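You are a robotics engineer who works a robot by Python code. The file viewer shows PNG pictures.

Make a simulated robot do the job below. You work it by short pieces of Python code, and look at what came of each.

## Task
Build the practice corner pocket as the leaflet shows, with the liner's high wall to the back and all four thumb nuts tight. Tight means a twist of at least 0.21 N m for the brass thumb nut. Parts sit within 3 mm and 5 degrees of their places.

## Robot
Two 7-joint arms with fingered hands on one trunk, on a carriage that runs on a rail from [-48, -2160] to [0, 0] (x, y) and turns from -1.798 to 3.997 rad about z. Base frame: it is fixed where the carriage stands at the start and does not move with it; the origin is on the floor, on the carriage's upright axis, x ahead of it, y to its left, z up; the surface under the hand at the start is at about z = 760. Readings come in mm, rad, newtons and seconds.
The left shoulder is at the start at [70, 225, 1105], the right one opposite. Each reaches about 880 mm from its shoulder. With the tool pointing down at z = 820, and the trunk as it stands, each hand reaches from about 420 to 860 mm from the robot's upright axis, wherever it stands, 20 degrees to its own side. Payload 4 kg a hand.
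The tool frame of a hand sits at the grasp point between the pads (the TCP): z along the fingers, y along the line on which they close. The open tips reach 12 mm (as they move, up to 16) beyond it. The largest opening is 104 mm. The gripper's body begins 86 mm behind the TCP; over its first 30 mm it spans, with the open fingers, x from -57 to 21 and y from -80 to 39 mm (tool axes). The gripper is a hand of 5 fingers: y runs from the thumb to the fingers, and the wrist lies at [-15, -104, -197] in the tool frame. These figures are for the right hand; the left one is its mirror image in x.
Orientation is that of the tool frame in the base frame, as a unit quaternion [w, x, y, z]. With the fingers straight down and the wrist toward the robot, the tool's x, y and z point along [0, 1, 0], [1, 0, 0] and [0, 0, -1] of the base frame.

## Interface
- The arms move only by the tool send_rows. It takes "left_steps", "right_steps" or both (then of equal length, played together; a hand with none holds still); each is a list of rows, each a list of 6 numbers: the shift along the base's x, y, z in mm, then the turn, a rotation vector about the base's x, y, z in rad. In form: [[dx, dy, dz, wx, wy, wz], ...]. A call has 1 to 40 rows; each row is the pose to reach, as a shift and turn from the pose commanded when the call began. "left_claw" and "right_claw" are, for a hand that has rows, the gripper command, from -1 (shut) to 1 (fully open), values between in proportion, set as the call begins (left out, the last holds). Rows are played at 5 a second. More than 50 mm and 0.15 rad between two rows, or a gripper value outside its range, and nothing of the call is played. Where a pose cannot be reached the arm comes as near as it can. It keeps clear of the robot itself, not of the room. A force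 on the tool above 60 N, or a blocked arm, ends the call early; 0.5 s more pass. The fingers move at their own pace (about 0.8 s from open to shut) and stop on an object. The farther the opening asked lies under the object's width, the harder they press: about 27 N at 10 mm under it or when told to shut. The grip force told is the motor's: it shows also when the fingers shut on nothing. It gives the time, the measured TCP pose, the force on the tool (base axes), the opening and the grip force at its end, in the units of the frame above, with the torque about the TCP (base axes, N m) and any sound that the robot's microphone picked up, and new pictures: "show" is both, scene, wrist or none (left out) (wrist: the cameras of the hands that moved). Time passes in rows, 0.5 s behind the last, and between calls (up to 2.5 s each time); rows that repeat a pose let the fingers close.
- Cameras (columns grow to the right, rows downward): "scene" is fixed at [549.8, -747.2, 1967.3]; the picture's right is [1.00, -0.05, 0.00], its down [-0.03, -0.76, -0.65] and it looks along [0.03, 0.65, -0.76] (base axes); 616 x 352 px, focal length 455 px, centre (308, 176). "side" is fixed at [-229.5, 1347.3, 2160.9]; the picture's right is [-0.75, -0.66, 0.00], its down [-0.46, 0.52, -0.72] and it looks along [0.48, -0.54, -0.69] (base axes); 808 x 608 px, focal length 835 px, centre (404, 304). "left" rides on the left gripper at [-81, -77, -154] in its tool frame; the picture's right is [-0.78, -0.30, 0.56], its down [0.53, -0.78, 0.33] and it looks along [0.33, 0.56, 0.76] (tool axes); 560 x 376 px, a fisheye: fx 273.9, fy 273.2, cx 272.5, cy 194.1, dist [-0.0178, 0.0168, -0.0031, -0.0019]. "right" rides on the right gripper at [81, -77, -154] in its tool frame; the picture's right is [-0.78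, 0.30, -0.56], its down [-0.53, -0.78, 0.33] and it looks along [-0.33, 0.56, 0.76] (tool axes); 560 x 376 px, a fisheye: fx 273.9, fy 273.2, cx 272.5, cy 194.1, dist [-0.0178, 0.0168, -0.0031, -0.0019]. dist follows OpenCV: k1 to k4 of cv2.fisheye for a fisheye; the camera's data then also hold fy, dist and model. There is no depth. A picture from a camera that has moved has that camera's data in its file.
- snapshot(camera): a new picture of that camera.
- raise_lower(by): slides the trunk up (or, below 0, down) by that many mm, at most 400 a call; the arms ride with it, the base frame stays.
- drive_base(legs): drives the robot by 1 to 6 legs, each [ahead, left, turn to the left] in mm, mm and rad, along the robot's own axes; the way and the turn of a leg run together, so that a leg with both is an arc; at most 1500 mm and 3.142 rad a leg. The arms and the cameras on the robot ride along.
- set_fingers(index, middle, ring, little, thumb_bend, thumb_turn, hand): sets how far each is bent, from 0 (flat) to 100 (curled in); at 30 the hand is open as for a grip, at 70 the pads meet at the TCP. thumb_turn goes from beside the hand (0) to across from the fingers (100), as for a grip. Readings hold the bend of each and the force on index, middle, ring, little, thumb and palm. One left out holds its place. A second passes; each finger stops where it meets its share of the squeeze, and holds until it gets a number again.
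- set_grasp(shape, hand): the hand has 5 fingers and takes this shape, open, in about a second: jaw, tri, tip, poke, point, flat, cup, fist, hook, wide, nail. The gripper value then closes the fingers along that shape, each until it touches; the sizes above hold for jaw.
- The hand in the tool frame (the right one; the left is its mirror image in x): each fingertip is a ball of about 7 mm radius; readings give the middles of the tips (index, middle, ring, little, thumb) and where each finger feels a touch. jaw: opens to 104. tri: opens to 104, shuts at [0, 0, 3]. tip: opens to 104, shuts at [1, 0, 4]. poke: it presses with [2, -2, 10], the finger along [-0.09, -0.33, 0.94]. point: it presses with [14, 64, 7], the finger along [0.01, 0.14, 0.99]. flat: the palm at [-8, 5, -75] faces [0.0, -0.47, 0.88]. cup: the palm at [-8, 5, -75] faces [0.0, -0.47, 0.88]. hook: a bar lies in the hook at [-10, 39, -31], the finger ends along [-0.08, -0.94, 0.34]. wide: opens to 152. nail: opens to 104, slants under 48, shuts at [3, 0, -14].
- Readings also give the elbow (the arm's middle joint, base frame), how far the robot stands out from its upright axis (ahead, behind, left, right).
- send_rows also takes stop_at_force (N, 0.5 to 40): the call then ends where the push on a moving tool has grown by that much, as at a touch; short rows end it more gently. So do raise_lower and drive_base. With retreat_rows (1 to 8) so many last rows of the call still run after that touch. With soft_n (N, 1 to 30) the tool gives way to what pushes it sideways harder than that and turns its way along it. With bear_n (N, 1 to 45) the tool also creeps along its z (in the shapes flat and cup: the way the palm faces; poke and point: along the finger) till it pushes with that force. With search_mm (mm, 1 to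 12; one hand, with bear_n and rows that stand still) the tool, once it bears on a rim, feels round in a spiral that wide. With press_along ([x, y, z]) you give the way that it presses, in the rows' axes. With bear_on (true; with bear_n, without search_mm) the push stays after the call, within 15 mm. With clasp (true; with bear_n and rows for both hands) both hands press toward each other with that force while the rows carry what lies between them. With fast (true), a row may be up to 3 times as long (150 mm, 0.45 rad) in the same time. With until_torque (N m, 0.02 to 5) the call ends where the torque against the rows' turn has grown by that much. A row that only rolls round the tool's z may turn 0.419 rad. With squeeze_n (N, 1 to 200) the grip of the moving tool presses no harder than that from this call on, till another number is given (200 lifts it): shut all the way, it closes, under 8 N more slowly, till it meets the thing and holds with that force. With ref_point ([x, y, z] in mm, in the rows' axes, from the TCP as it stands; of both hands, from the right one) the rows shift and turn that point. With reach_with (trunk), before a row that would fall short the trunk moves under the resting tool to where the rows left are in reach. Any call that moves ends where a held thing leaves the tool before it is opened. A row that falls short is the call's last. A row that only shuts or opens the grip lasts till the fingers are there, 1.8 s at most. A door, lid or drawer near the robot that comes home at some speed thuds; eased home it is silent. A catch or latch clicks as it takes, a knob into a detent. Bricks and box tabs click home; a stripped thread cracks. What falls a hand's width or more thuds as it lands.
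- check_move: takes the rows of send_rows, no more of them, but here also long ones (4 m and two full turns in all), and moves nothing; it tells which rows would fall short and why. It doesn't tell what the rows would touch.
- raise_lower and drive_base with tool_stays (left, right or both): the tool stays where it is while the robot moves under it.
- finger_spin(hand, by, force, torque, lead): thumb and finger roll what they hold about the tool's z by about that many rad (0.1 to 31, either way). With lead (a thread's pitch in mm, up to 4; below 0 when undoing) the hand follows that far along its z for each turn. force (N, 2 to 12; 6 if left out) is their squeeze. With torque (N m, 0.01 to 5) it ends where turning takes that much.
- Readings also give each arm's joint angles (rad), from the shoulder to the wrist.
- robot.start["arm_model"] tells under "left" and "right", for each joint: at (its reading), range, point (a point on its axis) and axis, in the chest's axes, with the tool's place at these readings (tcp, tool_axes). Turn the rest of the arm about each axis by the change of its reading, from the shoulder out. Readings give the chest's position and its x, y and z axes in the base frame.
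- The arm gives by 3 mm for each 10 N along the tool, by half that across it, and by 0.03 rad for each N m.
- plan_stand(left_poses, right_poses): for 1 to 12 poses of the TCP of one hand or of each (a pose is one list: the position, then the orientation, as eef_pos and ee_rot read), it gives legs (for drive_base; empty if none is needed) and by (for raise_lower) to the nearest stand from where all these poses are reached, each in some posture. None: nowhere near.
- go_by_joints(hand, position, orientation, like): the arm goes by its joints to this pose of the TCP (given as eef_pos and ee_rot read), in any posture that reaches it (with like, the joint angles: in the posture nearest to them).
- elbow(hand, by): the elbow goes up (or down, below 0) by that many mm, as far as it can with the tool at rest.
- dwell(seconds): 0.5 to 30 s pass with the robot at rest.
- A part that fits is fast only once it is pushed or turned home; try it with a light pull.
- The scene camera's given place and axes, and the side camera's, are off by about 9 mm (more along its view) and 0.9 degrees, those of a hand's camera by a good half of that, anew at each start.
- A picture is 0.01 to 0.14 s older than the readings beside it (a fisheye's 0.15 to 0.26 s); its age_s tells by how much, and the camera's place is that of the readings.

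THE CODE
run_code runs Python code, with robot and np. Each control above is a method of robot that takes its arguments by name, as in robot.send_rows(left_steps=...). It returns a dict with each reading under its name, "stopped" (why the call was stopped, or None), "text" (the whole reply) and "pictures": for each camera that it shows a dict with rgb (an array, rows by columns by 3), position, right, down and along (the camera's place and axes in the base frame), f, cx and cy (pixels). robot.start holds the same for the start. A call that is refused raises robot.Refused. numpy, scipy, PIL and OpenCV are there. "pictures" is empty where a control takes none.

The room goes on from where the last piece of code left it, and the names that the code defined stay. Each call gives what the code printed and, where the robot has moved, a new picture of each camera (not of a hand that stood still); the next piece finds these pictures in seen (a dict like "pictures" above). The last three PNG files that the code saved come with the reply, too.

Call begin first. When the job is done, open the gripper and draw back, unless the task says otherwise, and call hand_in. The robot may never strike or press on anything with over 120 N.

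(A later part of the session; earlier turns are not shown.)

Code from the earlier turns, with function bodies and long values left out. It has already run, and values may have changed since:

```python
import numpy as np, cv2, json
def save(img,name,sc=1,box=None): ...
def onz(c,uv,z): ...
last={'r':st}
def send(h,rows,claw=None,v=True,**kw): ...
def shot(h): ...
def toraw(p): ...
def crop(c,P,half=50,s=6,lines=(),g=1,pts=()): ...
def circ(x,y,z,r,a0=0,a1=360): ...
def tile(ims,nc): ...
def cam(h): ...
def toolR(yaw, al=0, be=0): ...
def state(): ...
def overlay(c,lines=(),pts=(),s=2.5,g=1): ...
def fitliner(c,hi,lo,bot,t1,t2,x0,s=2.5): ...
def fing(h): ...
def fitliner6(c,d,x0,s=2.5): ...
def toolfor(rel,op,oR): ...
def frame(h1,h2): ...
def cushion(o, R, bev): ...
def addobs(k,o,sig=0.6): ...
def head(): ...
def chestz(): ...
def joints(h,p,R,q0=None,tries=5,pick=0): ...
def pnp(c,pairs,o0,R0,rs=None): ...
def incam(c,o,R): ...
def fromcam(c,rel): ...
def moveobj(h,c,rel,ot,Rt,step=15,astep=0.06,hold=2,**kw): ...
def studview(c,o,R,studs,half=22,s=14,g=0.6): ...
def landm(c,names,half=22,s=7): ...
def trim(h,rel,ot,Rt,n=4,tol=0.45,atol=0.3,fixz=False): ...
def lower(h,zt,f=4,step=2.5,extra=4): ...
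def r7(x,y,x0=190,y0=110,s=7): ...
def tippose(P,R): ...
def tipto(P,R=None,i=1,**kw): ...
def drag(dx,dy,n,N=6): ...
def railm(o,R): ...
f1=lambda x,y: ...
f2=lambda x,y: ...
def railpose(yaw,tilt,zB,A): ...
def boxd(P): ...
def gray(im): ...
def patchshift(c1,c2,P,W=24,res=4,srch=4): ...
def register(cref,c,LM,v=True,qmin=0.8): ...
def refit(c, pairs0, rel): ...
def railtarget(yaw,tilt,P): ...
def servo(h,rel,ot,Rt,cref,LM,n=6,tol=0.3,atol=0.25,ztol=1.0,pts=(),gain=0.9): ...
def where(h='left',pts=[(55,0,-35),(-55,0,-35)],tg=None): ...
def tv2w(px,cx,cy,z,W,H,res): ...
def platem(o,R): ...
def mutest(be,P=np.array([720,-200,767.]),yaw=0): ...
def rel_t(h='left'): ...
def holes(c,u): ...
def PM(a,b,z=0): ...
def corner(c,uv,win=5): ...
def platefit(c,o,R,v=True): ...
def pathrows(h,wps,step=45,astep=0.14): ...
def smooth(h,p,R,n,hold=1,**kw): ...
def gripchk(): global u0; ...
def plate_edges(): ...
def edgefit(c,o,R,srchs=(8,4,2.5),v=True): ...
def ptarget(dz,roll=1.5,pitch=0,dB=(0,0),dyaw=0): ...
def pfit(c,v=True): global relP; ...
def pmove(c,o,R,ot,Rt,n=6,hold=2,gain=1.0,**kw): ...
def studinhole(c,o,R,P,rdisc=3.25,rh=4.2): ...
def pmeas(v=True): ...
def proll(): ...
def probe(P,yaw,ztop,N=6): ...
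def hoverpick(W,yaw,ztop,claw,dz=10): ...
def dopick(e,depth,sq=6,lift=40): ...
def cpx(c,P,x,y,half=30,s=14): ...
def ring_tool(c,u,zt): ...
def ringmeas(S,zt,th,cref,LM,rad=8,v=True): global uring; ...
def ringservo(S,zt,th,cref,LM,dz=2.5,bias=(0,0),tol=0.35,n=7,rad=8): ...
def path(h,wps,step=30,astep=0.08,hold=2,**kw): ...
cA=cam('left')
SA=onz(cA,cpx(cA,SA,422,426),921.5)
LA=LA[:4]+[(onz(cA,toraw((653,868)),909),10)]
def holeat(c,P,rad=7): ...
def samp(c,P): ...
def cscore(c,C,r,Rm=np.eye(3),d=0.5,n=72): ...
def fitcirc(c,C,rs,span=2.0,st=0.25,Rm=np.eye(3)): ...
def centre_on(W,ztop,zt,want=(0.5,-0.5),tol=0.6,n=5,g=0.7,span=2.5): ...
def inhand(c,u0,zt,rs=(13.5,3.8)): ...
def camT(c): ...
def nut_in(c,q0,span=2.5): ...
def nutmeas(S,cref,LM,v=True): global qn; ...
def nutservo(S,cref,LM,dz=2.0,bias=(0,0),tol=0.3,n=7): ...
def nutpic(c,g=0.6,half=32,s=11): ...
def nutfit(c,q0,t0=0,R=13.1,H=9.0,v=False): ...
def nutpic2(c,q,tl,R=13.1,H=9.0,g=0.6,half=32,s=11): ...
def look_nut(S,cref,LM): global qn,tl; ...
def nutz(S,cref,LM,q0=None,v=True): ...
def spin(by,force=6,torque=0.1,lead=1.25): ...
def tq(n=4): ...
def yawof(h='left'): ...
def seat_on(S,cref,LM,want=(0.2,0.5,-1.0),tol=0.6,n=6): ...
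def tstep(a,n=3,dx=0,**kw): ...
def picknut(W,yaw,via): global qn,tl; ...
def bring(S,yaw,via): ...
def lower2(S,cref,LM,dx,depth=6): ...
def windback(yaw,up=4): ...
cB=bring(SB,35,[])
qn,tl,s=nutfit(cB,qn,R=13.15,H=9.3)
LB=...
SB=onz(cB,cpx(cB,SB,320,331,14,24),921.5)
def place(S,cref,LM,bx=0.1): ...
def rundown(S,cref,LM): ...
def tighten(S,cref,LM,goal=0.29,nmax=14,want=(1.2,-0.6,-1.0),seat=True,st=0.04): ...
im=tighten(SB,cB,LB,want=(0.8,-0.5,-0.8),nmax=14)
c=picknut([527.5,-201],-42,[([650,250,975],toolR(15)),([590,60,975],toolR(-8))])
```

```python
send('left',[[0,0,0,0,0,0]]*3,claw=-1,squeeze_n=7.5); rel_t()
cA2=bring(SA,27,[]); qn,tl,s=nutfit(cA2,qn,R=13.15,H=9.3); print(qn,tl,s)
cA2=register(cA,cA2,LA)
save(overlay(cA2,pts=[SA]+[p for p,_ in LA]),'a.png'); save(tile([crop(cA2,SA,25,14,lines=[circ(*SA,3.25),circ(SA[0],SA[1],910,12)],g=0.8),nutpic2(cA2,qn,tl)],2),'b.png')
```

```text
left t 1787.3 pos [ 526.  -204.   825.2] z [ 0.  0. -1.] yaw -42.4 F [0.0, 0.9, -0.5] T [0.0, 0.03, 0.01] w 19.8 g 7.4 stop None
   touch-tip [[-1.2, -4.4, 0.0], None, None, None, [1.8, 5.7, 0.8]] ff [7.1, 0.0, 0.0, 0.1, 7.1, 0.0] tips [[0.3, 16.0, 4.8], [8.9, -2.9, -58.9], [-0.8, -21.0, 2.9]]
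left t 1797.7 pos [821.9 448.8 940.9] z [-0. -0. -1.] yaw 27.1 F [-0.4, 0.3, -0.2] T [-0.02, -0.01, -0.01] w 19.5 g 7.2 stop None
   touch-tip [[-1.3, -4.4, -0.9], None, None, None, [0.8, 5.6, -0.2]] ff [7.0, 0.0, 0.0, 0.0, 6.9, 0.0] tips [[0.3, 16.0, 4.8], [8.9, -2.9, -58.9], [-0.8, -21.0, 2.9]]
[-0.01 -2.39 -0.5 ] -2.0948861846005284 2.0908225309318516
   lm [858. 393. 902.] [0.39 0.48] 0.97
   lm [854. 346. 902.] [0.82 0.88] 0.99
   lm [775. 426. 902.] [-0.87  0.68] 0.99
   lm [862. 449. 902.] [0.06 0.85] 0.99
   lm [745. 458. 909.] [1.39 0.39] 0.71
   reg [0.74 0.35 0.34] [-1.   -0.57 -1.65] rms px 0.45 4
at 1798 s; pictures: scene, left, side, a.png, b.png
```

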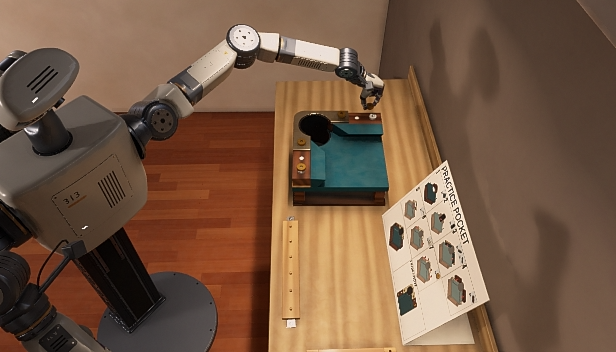

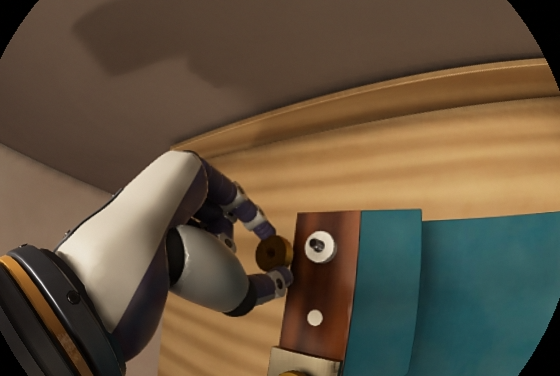

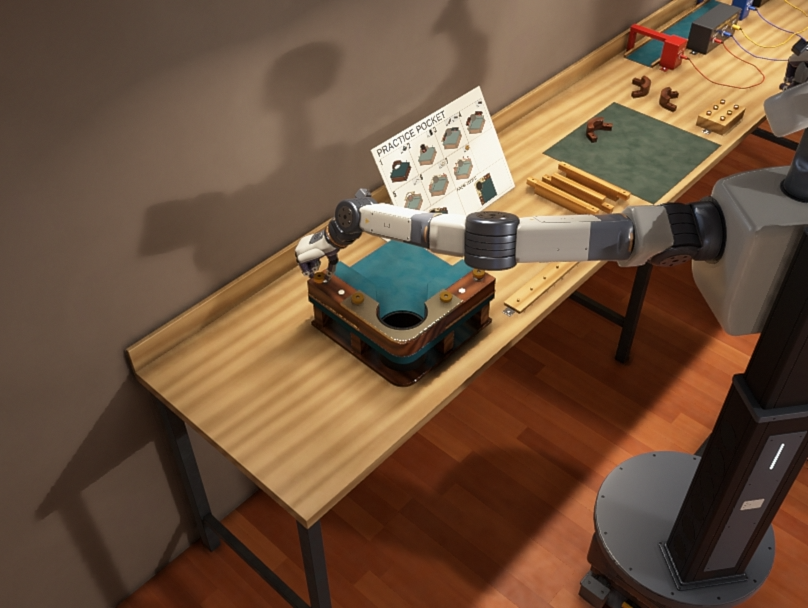

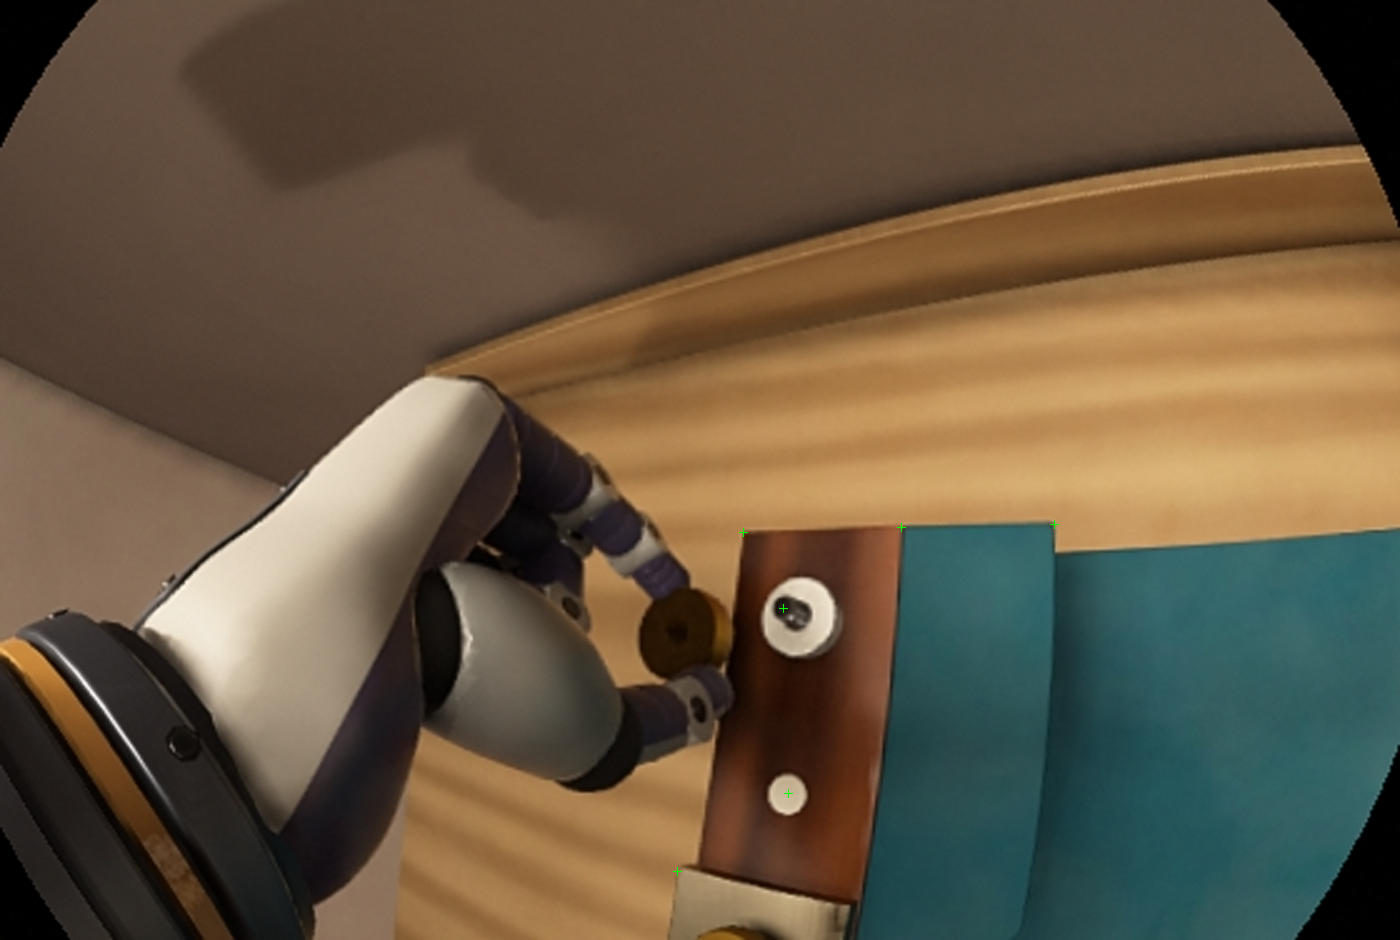

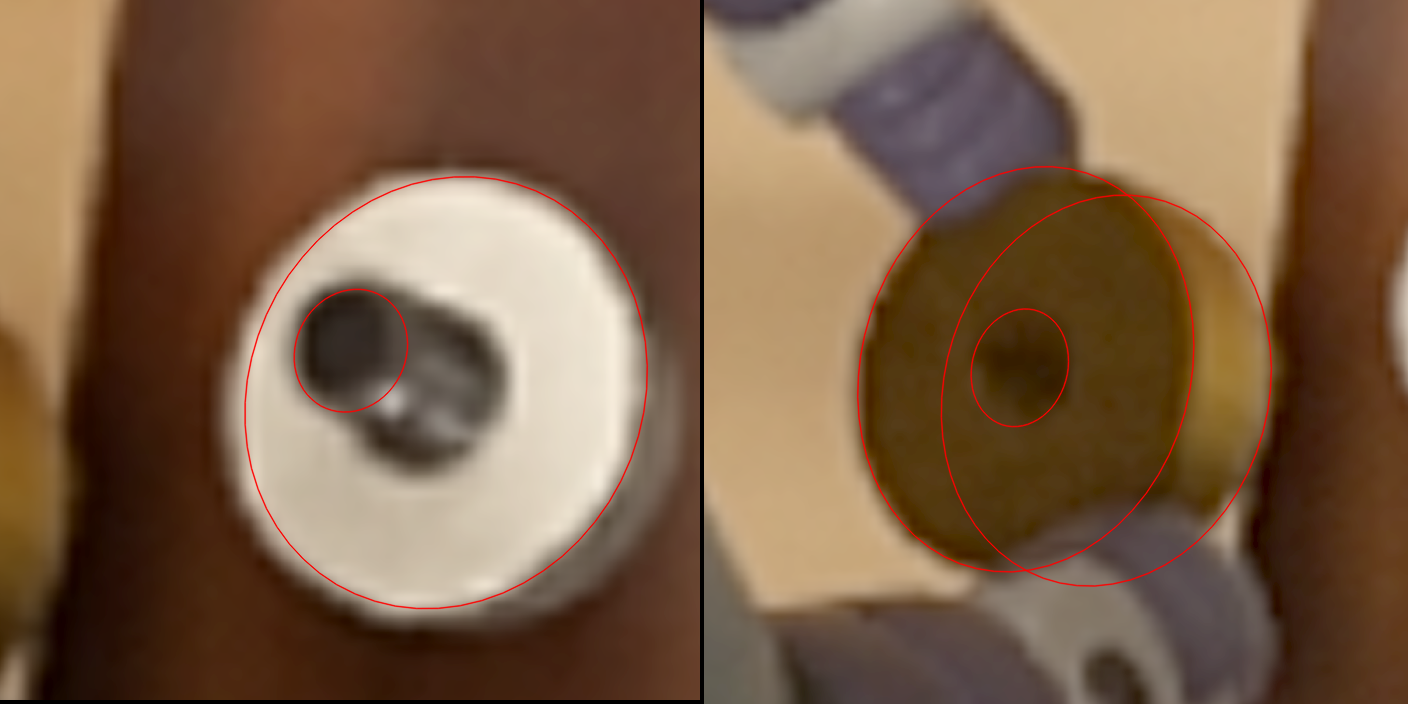

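```python
SA2=onz(cA2,cpx(cA2,SA,350,344,25,14),921.5); print(SA2)
LA2=LA[:4]+[(onz(cA2,toraw((680,868)),909),10),(onz(cA2,toraw((852,904)),909),10)]
c=place(SA2,cA2,LA2); save(nutpic2(c,qn,tl),'b.png')
```

```text
[830.31 422.69 921.5 ]
  off [-10.6   22.1    6.69] on ray [-9.54 26.41] nut in tool [-0.4 -2.4 -0.5] s 3.05 F [-0.4, 0.3, -0.2]
  off [-0.52  0.3   4.55] on ray [0.18 3.21] nut in tool [-0.  -2.8 -0.5] s 2.92 F [1.0, 0.5, -1.4]
  off [-0.53  0.08  3.72] on ray [0.05 2.47] nut in tool [-0.2 -3.  -0.5] s 2.73 F [0.4, -0.5, -0.9]
  off [-0.33  0.61  1.64] on ray [-0.08  1.66] nut in tool [-0.  -2.8 -0.5] s 2.82 F [0.6, 1.1, -0.1]
  off [-0.4   0.37  2.83] on ray [0.04 2.2 ] nut in tool [-0.  -2.8 -0.5] s 2.86 F [0.6, -0.9, 0.2]
  off [1.02 0.55 2.06] on ray [1.34 1.88] nut in tool [-0.2 -2.6 -0.5] s 2.97 F [0.9, -1.0, -0.6]
left t 1806.0 pos [832.7 424.8 930.8] z [-0. -0. -1.] yaw 27.1 F [-0.2, 0.5, -0.2] T [0.01, -0.03, -0.01] w 17.5 g 7.8 stop None
   touch-tip [[-0.1, -2.8, 0.0], None, None, None, [1.0, 4.2, -0.9]] ff [6.5, 0.0, 0.0, 0.0, 6.5, 0.0] tips [[-1.2, 14.2, 3.5], [8.9, -2.9, -58.9], [-1.2, -19.1, 3.3]]
  top off [ 0.19 -1.08 10.47] foot off [-0.08 -0.63 -3.52] tilt 2.1 q [-0.7 -2.9 -0.5] s 1.65 F [-0.2, 0.5, -0.2] T [0.01, -0.03, -0.01]
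at 1806 s; pictures: scene, left, side, b.png
```

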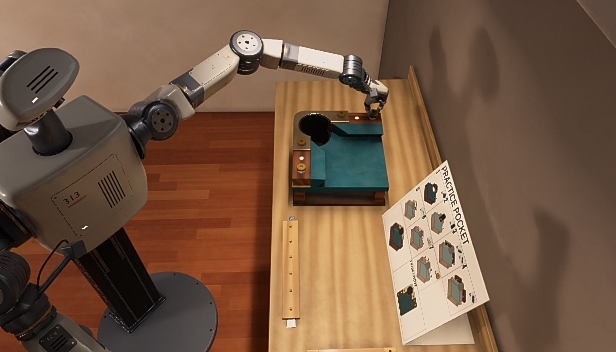

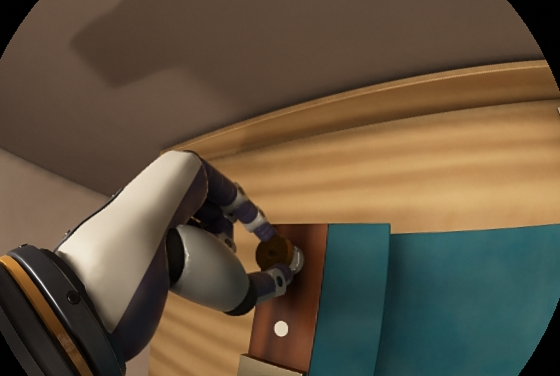

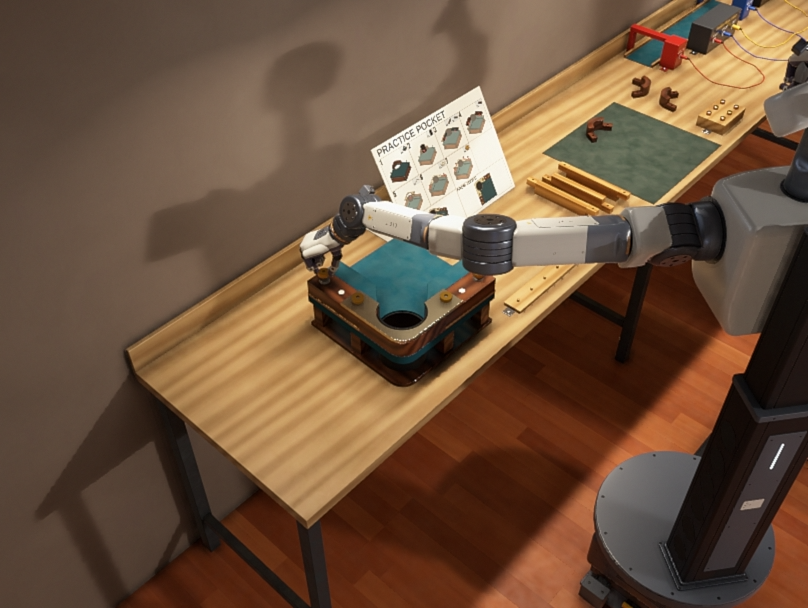

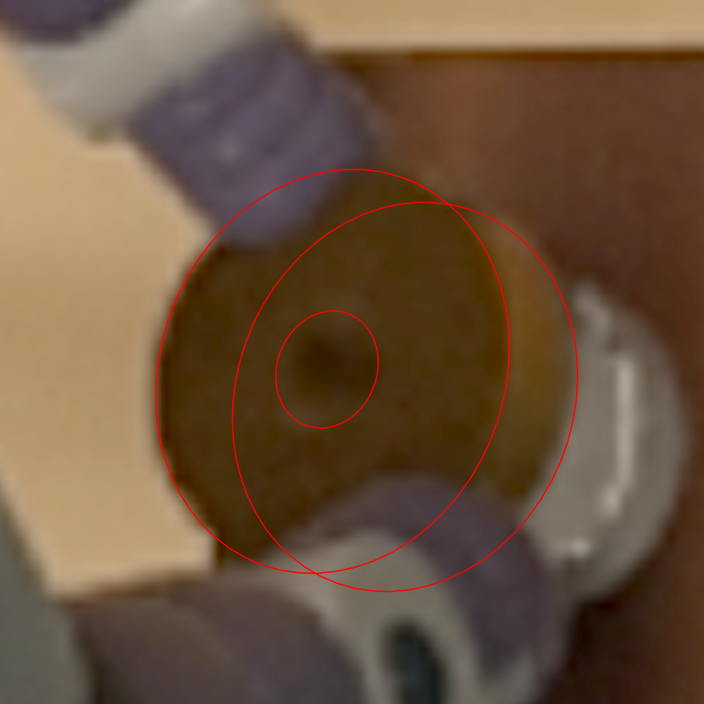

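```python
c=lower2(SA2,cA2,LA2,0.8); save(nutpic2(c,qn,tl),'b.png')
```

```text
left t 1808.6 pos [832.1 426.2 930.1] z [ 0. -0. -1.] yaw 27.1 F [0.6, 0.9, 0.6] T [0.01, -0.03, -0.01] w 17.1 g 7.5 stop stopped in row 11 (left hand): the force on the tool changed by as much as was asked; the commanded pose now lies on the row's line, as far along as the tool got
   touch-tip [[-0.4, -2.6, 0.4], None, None, None, [0.4, 4.2, 0.5]] ff [7.1, 0.0, 0.0, 0.0, 7.0, 0.0] tips [[-1.2, 14.2, 3.5], [8.9, -2.9, -58.9], [-1.2, -19.1, 3.3]]
  top off [-0.57 -0.56  8.99] foot off [-0.6  -0.53 -5.01] tilt 0.1 q [-0.5 -3.4 -0.5] s 1.64 F [0.6, 0.9, 0.6] T [0.01, -0.03, -0.01]
at 1809 s; pictures: scene, side, b.png
```

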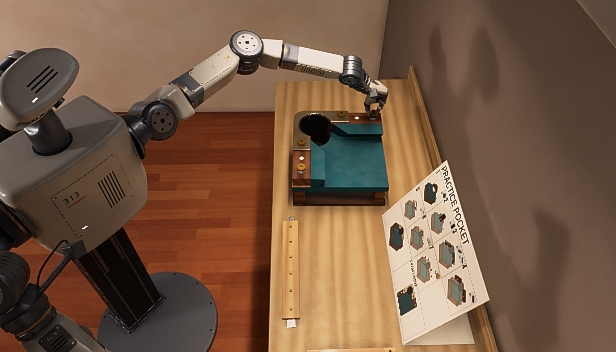

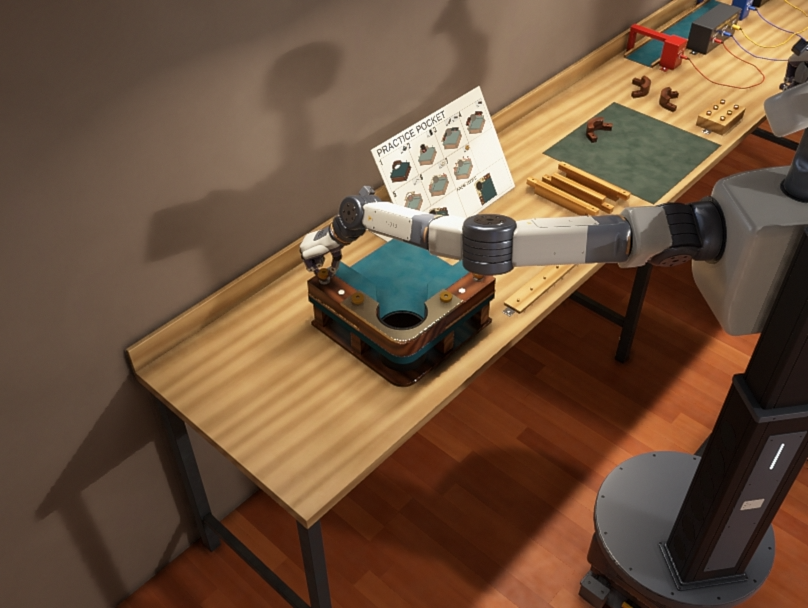

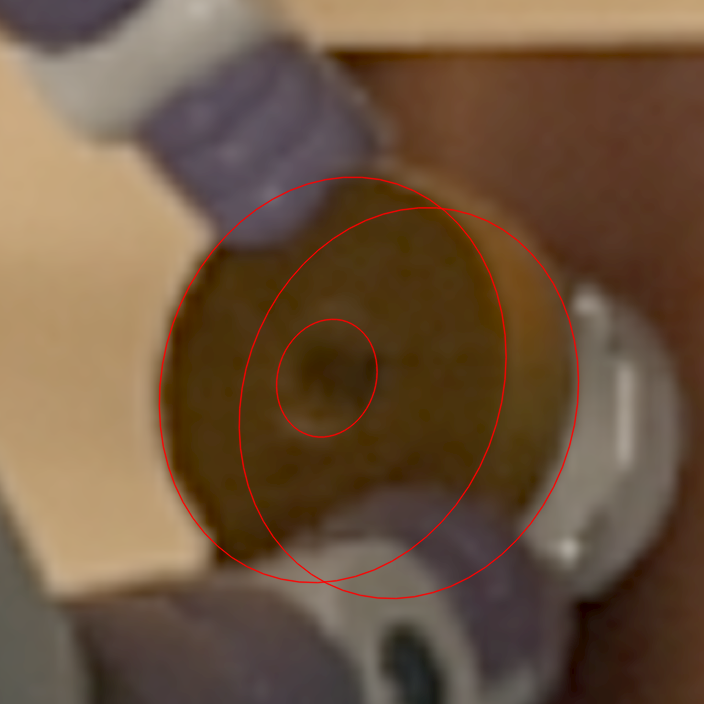

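```python
send('left',[[0,0,0,0,0,0]]*4,claw=-0.33); rel_t()
c,P,q=seat_on(SA2,cA2,LA2,want=(0.6,-0.5,-0.5),tol=0.7,n=4); im=crop(c,P,28,8,lines=[circ(*P,13.15),circ(*P,3.8)],g=0.6)
save(im,'a.png')
if 926<P[2]<931.5: save(rundown(SA2,cA2,LA2),'b.png')
```

```text
left t 1810.2 pos [831.7 425.9 929.6] z [-0. -0. -1.] yaw 27.1 F [1.0, -0.7, -0.3] T [0.01, 0.02, 0.0] w 34.3 g 0.0 stop None
   touch-tip None ff [0.1, 0.0, 0.0, 0.1, 0.0, 0.0] tips [[0.0, 24.8, 4.7], [9.3, -3.6, -46.7], [-0.2, -26.0, 3.1]]
  nut top z 929.50 lat 0.50 s 2.11 in tool [-0.5 -2.2 -0. ]
  nut top z 929.75 lat -0.25 s 2.04 in tool [-0.1 -1.1  0.1]
  nut top z 929.75 lat 0.00 s 2.07 in tool [-0.1 -1.4 -1. ]
  nut top z 929.75 lat -0.25 s 2.10 in tool [ 0.7 -0.8 -1.4]
left t 1837.5 pos [831.1 423.4 927.4] z [-0. -0. -1.] yaw 27.1 F [0.1, -0.1, -0.8] T [0.0, 0.0, 0.0] w 29.2 g 0.0 stop None
   >> fingers rolled: 6.301
    ['fingers rolled: 6.301', 'strokes: 11']
  nut top z 928.00 lat -0.25 s 2.07 in tool [ 1.  -0.6  0.1]
  nut top z 928.25 lat -0.25 s 2.01 in tool [ 1.  -0.6 -0.1]
left t 1883.3 pos [831.4 423.6 925.2] z [-0. -0. -1.] yaw 27.1 F [0.2, 0.0, -0.5] T [-0.01, -0.01, -0.04] w 32.5 g 0.0 stop None
   >> fingers rolled: 12.584
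    ['fingers rolled: 12.584', 'strokes: 22']
  nut top z 924.50 lat 0.50 s 1.86 in tool [ 1.1 -1.5  0.9]
left t 1888.7 pos [831.4 423.8 925.1] z [-0. -0. -1.] yaw 27.1 F [0.1, -0.8, -0.1] T [0.01, 0.0, 0.01] w 29.0 g 0.0 stop the twist at the wrist rose to the torque asked for
   >> fingers rolled: 0.471
    ['fingers rolled: 0.471', 'strokes: 1', 'stopped: the twist at the wrist rose to the torque asked for']
  nut top z 924.50 lat 0.00 s 1.87 in tool [ 0.8 -1.   1.3]
at 1889 s; pictures: scene, left, side, a.png, b.png
```

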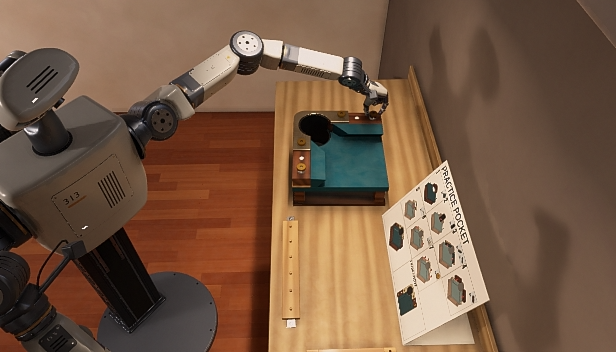

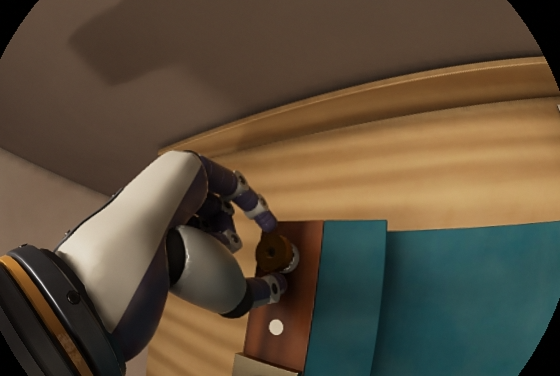

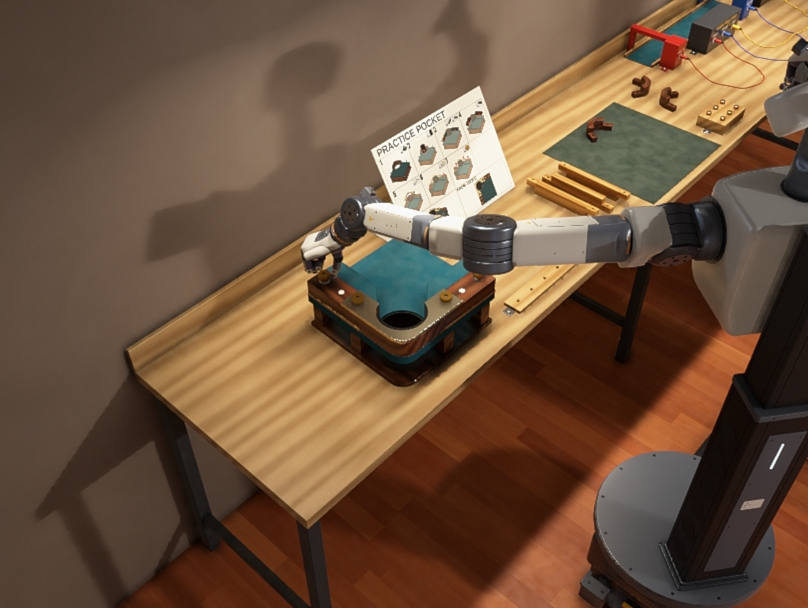

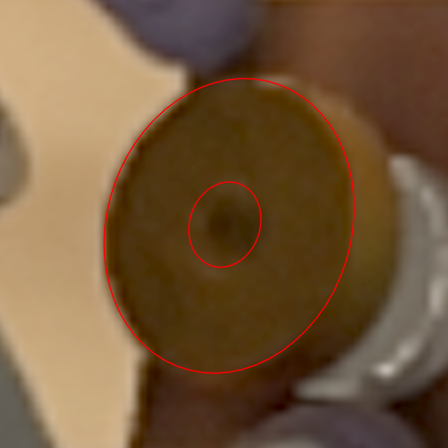

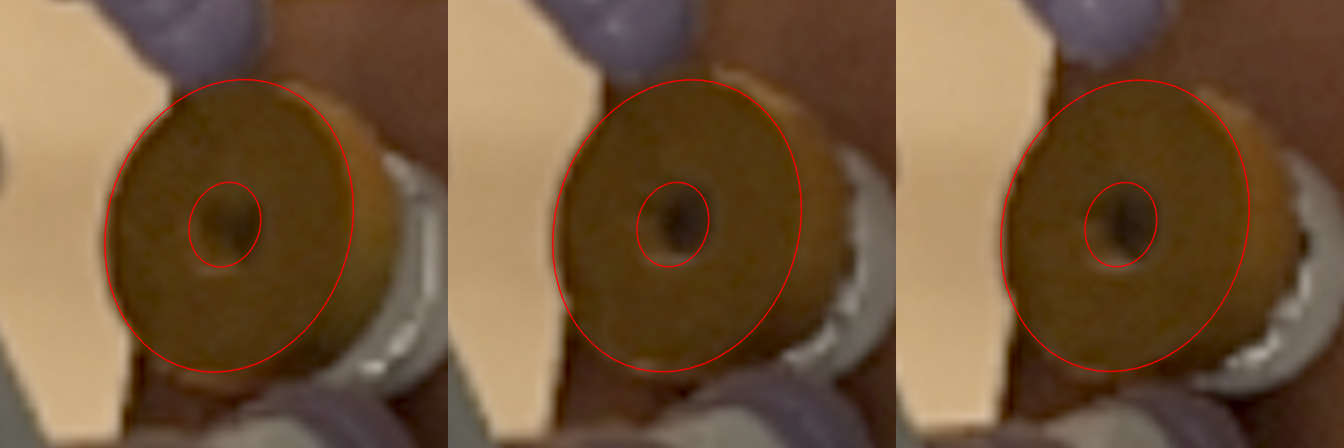

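```python
windback(46,up=1)
im=tighten(SA2,cA2,LA2,want=(1.0,-0.5,-1.0),nmax=16); save(im,'b.png')
```

```text
left t 1892.5 pos [832.2 422.8 927.4] z [ 0.  0. -1.] yaw 46.0 F [-0.3, -0.9, 0.3] T [0.01, -0.03, 0.0] w 32.5 g 0.1 stop None
  nut top z 925.00 lat -0.25 s 1.83 in tool [ 0.6 -0.   3.5]
  nut top z 924.75 lat 0.00 s 2.06 in tool [ 1.4 -0.9 -1.4]
  nut top z 924.75 lat -0.25 s 2.04 in tool [ 1.2 -0.7 -1.2]
   touch-tip [[0.6, -2.9, -0.2], None, None, None, [-0.7, 5.1, -0.3]] ff [10.1, 0.0, 0.1, 0.1, 8.2, 0.1] tips [[-0.1, 16.3, 4.1], [8.6, -4.1, -55.7], [0.2, -18.0, 3.1]]
yaw 46.0 Ftool [ 0.3  1.4 -0.4] Tz 0.035 (first 0.02 sd 0.000) ff [15.4, 0.0, 14.7] tips [[-0.9, 16.2, 3.2], [0.2, -18.0, 3.1]] 
yaw 45.6 Ftool [-6.7  4.3 -0.4] Tz -0.045 (first -0.05 sd 0.000) ff [20.9, 0.0, 16.3] tips [[-0.1, 14.5, 4.1], [-5.5, -16.2, 1.9]] 
side force
left t 1901.6 pos [834.2 420.2 922.9] z [ 0. -0. -1.] yaw 45.6 F [-0.8, 0.1, 0.0] T [-0.03, 0.0, 0.0] w 36.5 g 0.0 stop None
  nut top z 924.50 lat -0.75 s 1.96 in tool [ 4.5 -0.2 -1.7]
free (array([-0.43,  0.23,  0.07]), array([-0.01,  0.01, -0.01]), np.float64(0.012472191289246471))
at 1903 s; pictures: scene, left, side, b.png
```

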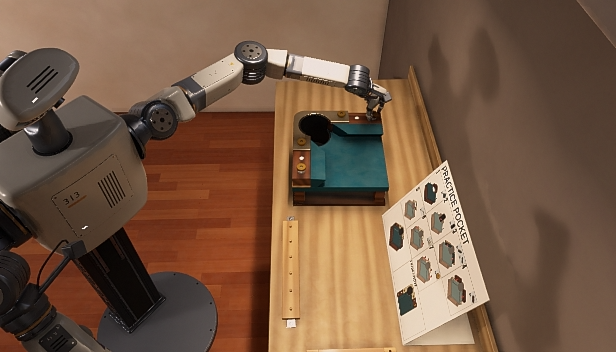

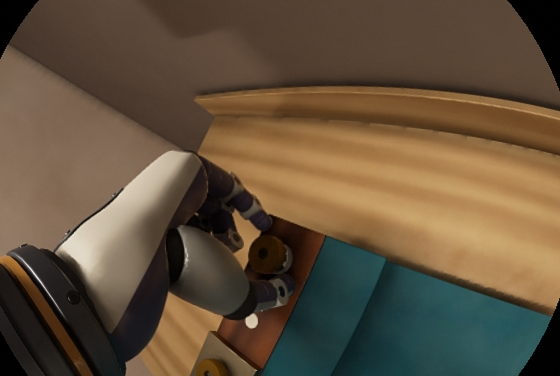

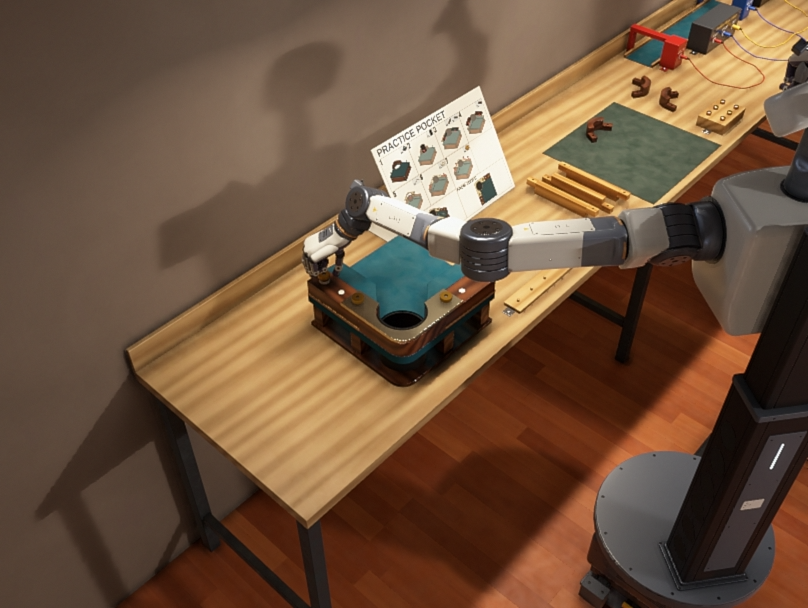

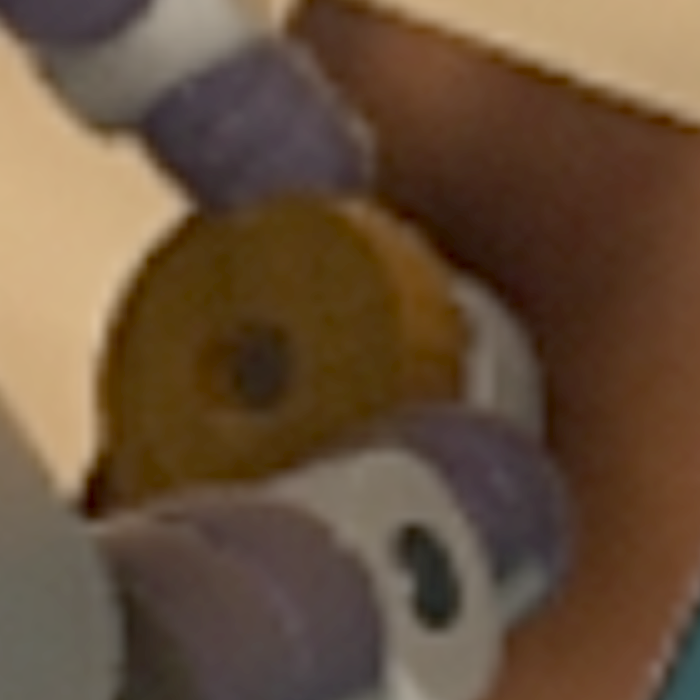

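```python
windback(40,up=1)
im=tighten(SA2,cA2,LA2,want=(0.3,-0.5,-1.0),nmax=16); save(im,'b.png')
```

```text
left t 1905.8 pos [832.3 423.3 924.9] z [ 0.    0.01 -1.  ] yaw 40.1 F [0.7, 0.2, -0.2] T [-0.02, 0.01, -0.01] w 36.1 g 0.1 stop None
  nut top z 924.75 lat -0.50 s 2.03 in tool [ 1.9 -0.1  0.3]
  nut top z 924.75 lat 0.00 s 2.09 in tool [ 0.7 -0.5 -0.4]
   touch-tip [[1.9, -4.4, 0.1], None, None, None, [-0.5, 4.5, -0.5]] ff [8.7, 0.0, 0.1, 0.0, 9.3, 0.1] tips [[-0.2, 17.8, 3.5], [8.5, -2.5, -57.9], [-0.4, -19.0, 2.6]]
yaw 39.8 Ftool [-0.7 -0.3 -0.2] Tz -0.065 (first -0.09 sd 0.000) ff [13.5, 0.0, 13.7] tips [[-0.3, 16.6, 3.0], [1.2, -17.9, 2.9]] 
yaw 40.0 Ftool [ 1.3 -0.6 -0. ] Tz 0.000 (first -0.06 sd 0.000) ff [16.6, 0.0, 18.1] tips [[-2.9, 17.2, 3.6], [0.2, -17.6, 3.5]] 
yaw 39.8 Ftool [ 1.8 -1.6  0.3] Tz -0.025 (first -0.02 sd 0.000) ff [24.2, 0.1, 26.0] tips [[-0.6, 17.3, 4.1], [-0.4, -17.2, 2.6]] 
yaw 37.5 Ftool [ 1.1 -1.3 -0.2] Tz -0.030 (first -0.04 sd 0.000) ff [23.8, 0.1, 26.3] tips [[-0.6, 17.3, 4.1], [-2.7, -16.9, 3.3]] 
yaw 35.4 Ftool [ 1.5 -2.2 -0.5] Tz 0.010 (first -0.02 sd 0.000) ff [23.1, 0.0, 25.8] tips [[-0.6, 17.3, 4.1], [-0.5, -17.2, 2.8]] 
yaw 33.3 Ftool [ 1.  -3.9 -0.1] Tz 0.055 (first 0.06 sd 0.000) ff [22.3, 0.1, 26.3] tips [[-0.6, 17.3, 4.1], [-2.5, -17.6, 3.4]] 
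yaw 31.2 Ftool [-0.4 -2.3 -0.8] Tz 0.050 (first 0.05 sd 0.000) ff [22.9, 0.0, 25.5] tips [[-0.6, 17.3, 4.1], [-1.8, -16.8, 3.1]] 
yaw 28.7 Ftool [ 1.1 -2.6 -0.6] Tz 0.030 (first 0.03 sd 0.000) ff [23.5, 0.0, 26.4] tips [[-0.6, 17.3, 4.1], [0.1, -17.2, 3.6]] 
yaw 26.7 Ftool [-0.  -0.7  0.6] Tz 0.075 (first 0.08 sd 0.000) ff [24.7, 0.0, 25.5] tips [[-0.6, 17.3, 4.1], [0.1, -17.2, 3.6]] 
yaw 24.1 Ftool [-1.7 -1.5  0.5] Tz 0.080 (first 0.10 sd 0.000) ff [24.4, 0.0, 25.8] tips [[-0.6, 17.3, 4.1], [0.1, -17.2, 3.6]] 
yaw 22.0 Ftool [-0.5 -1.2 -0.3] Tz 0.065 (first 0.08 sd 0.000) ff [24.4, 0.0, 25.6] tips [[-0.6, 17.3, 4.1], [0.1, -17.2, 3.6]] 
yaw 19.5 Ftool [-0.1 -0.4  0.2] Tz 0.085 (first 0.11 sd 0.000) ff [24.6, 0.0, 25.2] tips [[-0.6, 17.3, 4.1], [0.1, -17.2, 3.6]] 
yaw 17.2 Ftool [-0.1 -3.2  0.6] Tz 0.105 (first 0.08 sd 0.000) ff [23.5, 0.0, 26.5] tips [[-0.6, 17.3, 4.1], [0.1, -17.2, 3.6]] 
yaw 15.3 Ftool [ 0.5 -2.7 -0.1] Tz 0.100 (first 0.11 sd 0.000) ff [23.2, 0.1, 26.6] tips [[-0.6, 17.3, 4.1], [0.1, -17.2, 3.6]] 
yaw 12.7 Ftool [ 0.6 -3.8  0.1] Tz 0.090 (first 0.10 sd 0.000) ff [23.1, 0.0, 26.6] tips [[-0.6, 17.3, 4.1], [0.1, -17.2, 3.6]] 
yaw 10.6 Ftool [-1.  -3.5  0.3] Tz 0.090 (first 0.10 sd 0.000) ff [23.4, 0.0, 26.5] tips [[-0.6, 17.3, 4.1], [0.1, -17.2, 3.6]] 
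yaw 8.1 Ftool [-1.5 -1.1  0.5] Tz 0.115 (first 0.10 sd 0.000) ff [24.6, 0.0, 25.1] tips [[-0.6, 17.3, 4.1], [0.1, -17.2, 3.6]] 
yaw 5.9 Ftool [-1.7 -1.  -0.7] Tz 0.110 (first 0.10 sd 0.000) ff [24.3, 0.1, 25.2] tips [[-0.6, 17.3, 4.1], [0.1, -17.2, 3.6]] 
yaw 3.8 Ftool [-1.5 -0.2 -1.1] Tz 0.115 (first 0.12 sd 0.000) ff [25.0, 0.0, 24.8] tips [[-0.6, 17.3, 4.1], [0.1, -17.2, 3.6]] 
left t 1933.6 pos [830.7 424.  921.8] z [ 0.  0. -1.] yaw 3.6 F [0.5, 0.5, 0.9] T [0.03, 0.03, -0.01] w 38.3 g 0.1 stop None
  nut top z 925.75 lat -0.25 s 1.82 in tool [ 0.4  0.4 -1.6]
free (array([-0.07,  0.37,  0.23]), array([-0.  , -0.01,  0.  ]), np.float64(0.0))
at 1935 s; pictures: scene, left, side, b.png
```

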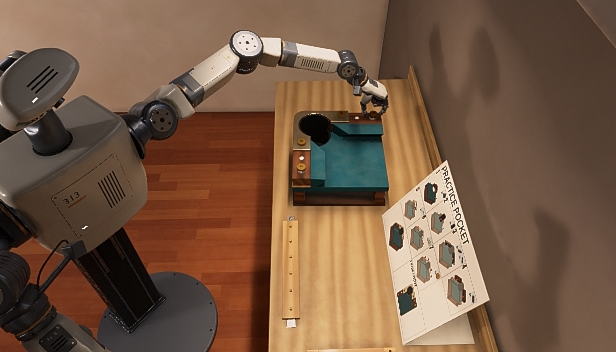

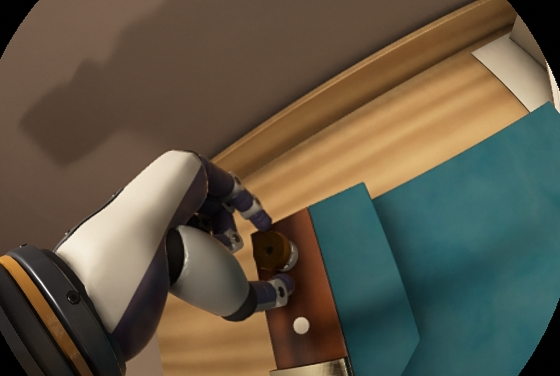

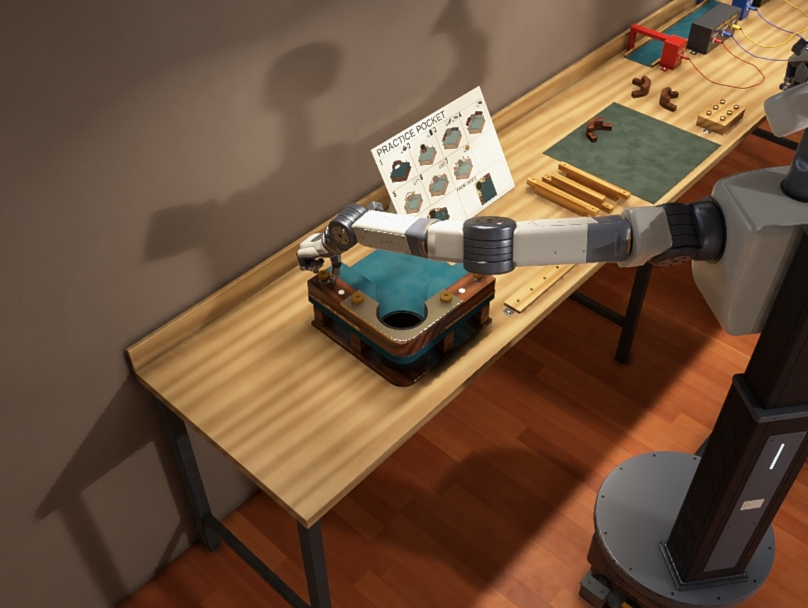

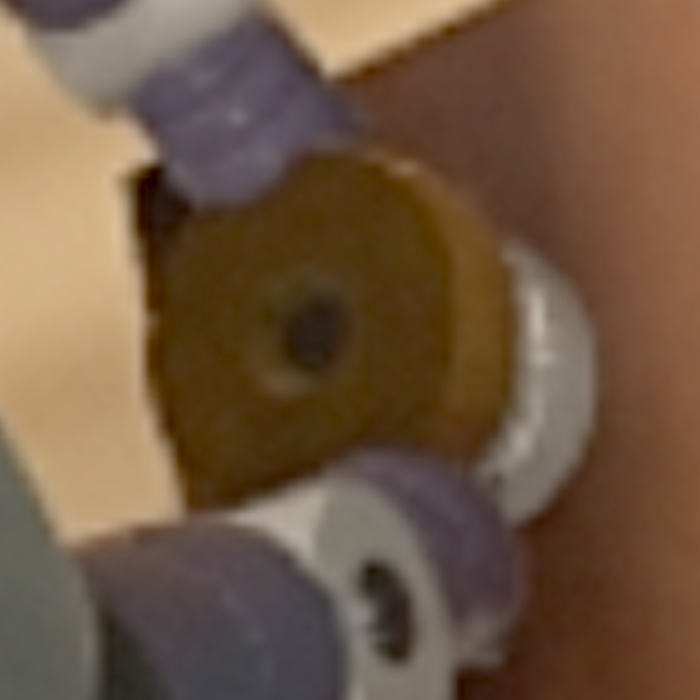

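```python
windback(38,up=2)
im=tighten(SA2,cA2,LA2,want=(0.5,-0.5,-1.0),nmax=13,st=0.06); save(im,'b.png')
```

```text
left t 1939.2 pos [830.6 425.  925.1] z [ 0.  0. -1.] yaw 37.8 F [-1.0, -0.6, -0.1] T [0.01, 0.02, -0.02] w 34.4 g 0.0 stop None
  nut top z 925.00 lat -0.50 s 1.95 in tool [0.5 0.1 1.7]
  nut top z 924.75 lat -0.25 s 2.02 in tool [ 0.3 -0.4 -0.7]
   touch-tip [[-1.9, -4.0, 0.1], None, None, None, [1.0, 6.5, 0.0]] ff [9.6, 0.0, 0.1, 0.1, 8.6, 0.0] tips [[0.9, 17.0, 3.9], [7.3, -3.1, -58.1], [-1.0, -19.3, 3.0]]
yaw 37.8 Ftool [ 1.   0.9 -0. ] Tz 0.035 (first 0.06 sd 0.000) ff [15.7, 0.1, 14.4] tips [[-0.7, 17.0, 4.2], [-1.0, -17.9, 2.5]] 
yaw 37.8 Ftool [0.3 1.6 0.1] Tz -0.045 (first -0.03 sd 0.000) ff [20.0, 0.1, 19.0] tips [[0.3, 16.7, 4.0], [0.8, -17.9, 3.4]] 
yaw 37.7 Ftool [ 0.1 -0.1  0.2] Tz -0.045 (first -0.06 sd 0.000) ff [25.7, 0.1, 26.4] tips [[0.3, 16.7, 4.0], [0.1, -17.9, 3.3]] 
yaw 34.2 Ftool [ 1.  -0.8  0.2] Tz -0.050 (first -0.04 sd 0.000) ff [25.8, 0.0, 26.2] tips [[0.3, 16.7, 4.0], [-1.1, -18.2, 3.3]] 
yaw 30.9 Ftool [ 2.1 -2.1 -0.2] Tz 0.015 (first 0.00 sd 0.000) ff [24.2, 0.0, 26.5] tips [[0.3, 16.7, 4.0], [-2.5, -17.9, 3.3]] 
yaw 27.8 Ftool [ 0.4 -1.2  0.5] Tz 0.090 (first 0.07 sd 0.000) ff [25.8, 0.0, 26.2] tips [[0.3, 16.7, 4.0], [-2.8, -17.6, 4.0]] 
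yaw 24.3 Ftool [ 0.4 -0.8  0.5] Tz 0.130 (first 0.09 sd 0.000) ff [26.2, 0.0, 26.6] tips [[0.3, 16.7, 4.0], [-2.8, -17.6, 4.0]] 
yaw 21.0 Ftool [-0.1  0.3  0.4] Tz 0.180 (first 0.16 sd 0.000) ff [26.4, 0.1, 26.8] tips [[0.3, 16.7, 4.0], [-0.7, -17.7, 3.4]] 
yaw 19.2 Ftool [-0.3 -2.7 -0.6] Tz 0.165 (first 0.15 sd 0.000) ff [25.5, 0.0, 27.9] tips [[0.3, 16.7, 4.0], [-0.7, -17.7, 3.4]] 
yaw 17.4 Ftool [ 0.2 -2.1 -0.1] Tz 0.170 (first 0.16 sd 0.000) ff [25.5, 0.0, 27.9] tips [[0.3, 16.7, 4.0], [-0.7, -17.7, 3.4]] 
yaw 15.8 Ftool [-1.5 -1.6  0.2] Tz 0.175 (first 0.18 sd 0.000) ff [26.0, 0.0, 27.7] tips [[0.3, 16.7, 4.0], [-0.7, -17.7, 3.4]] 
yaw 14.0 Ftool [-0.7  0.3  0.1] Tz 0.190 (first 0.19 sd 0.000) ff [26.4, 0.1, 27.2] tips [[0.3, 16.7, 4.0], [-0.7, -17.7, 3.4]] 
yaw 12.3 Ftool [-1.4 -0.8 -0.3] Tz 0.200 (first 0.21 sd 0.000) ff [26.3, 0.0, 27.3] tips [[0.3, 16.7, 4.0], [-0.7, -17.7, 3.4]] 
yaw 10.6 Ftool [-1.5 -0.7  0.4] Tz 0.188 (first 0.19 sd 0.018) ff [26.6, 0.0, 27.7] tips [[0.3, 16.7, 4.0], [-0.2, -17.6, 3.2]] 
yaw 8.9 Ftool [-1.7  1.5 -0.3] Tz 0.200 (first 0.20 sd 0.000) ff [27.9, 0.0, 26.9] tips [[0.3, 16.7, 4.0], [-0.2, -17.6, 3.2]] 
yaw 7.2 Ftool [-1.6 -1.7  0.6] Tz 0.196 (first 0.21 sd 0.013) ff [26.7, 0.0, 28.1] tips [[0.3, 16.7, 4.0], [-0.2, -17.6, 3.2]] 
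left t 1968.7 pos [830.6 423.8 923.7] z [ 0.    0.01 -1.  ] yaw 7.0 F [-0.3, -0.9, 0.0] T [0.03, -0.01, 0.0] w 36.9 g 0.1 stop None
  nut top z 925.25 lat -0.25 s 1.84 in tool [-0.  -0.5  0.5]
free (array([-0.03, -0.63,  0.23]), array([-0.02,  0.  , -0.  ]), np.float64(0.012472191289246471))
at 1970 s; pictures: scene, left, side, b.png
```

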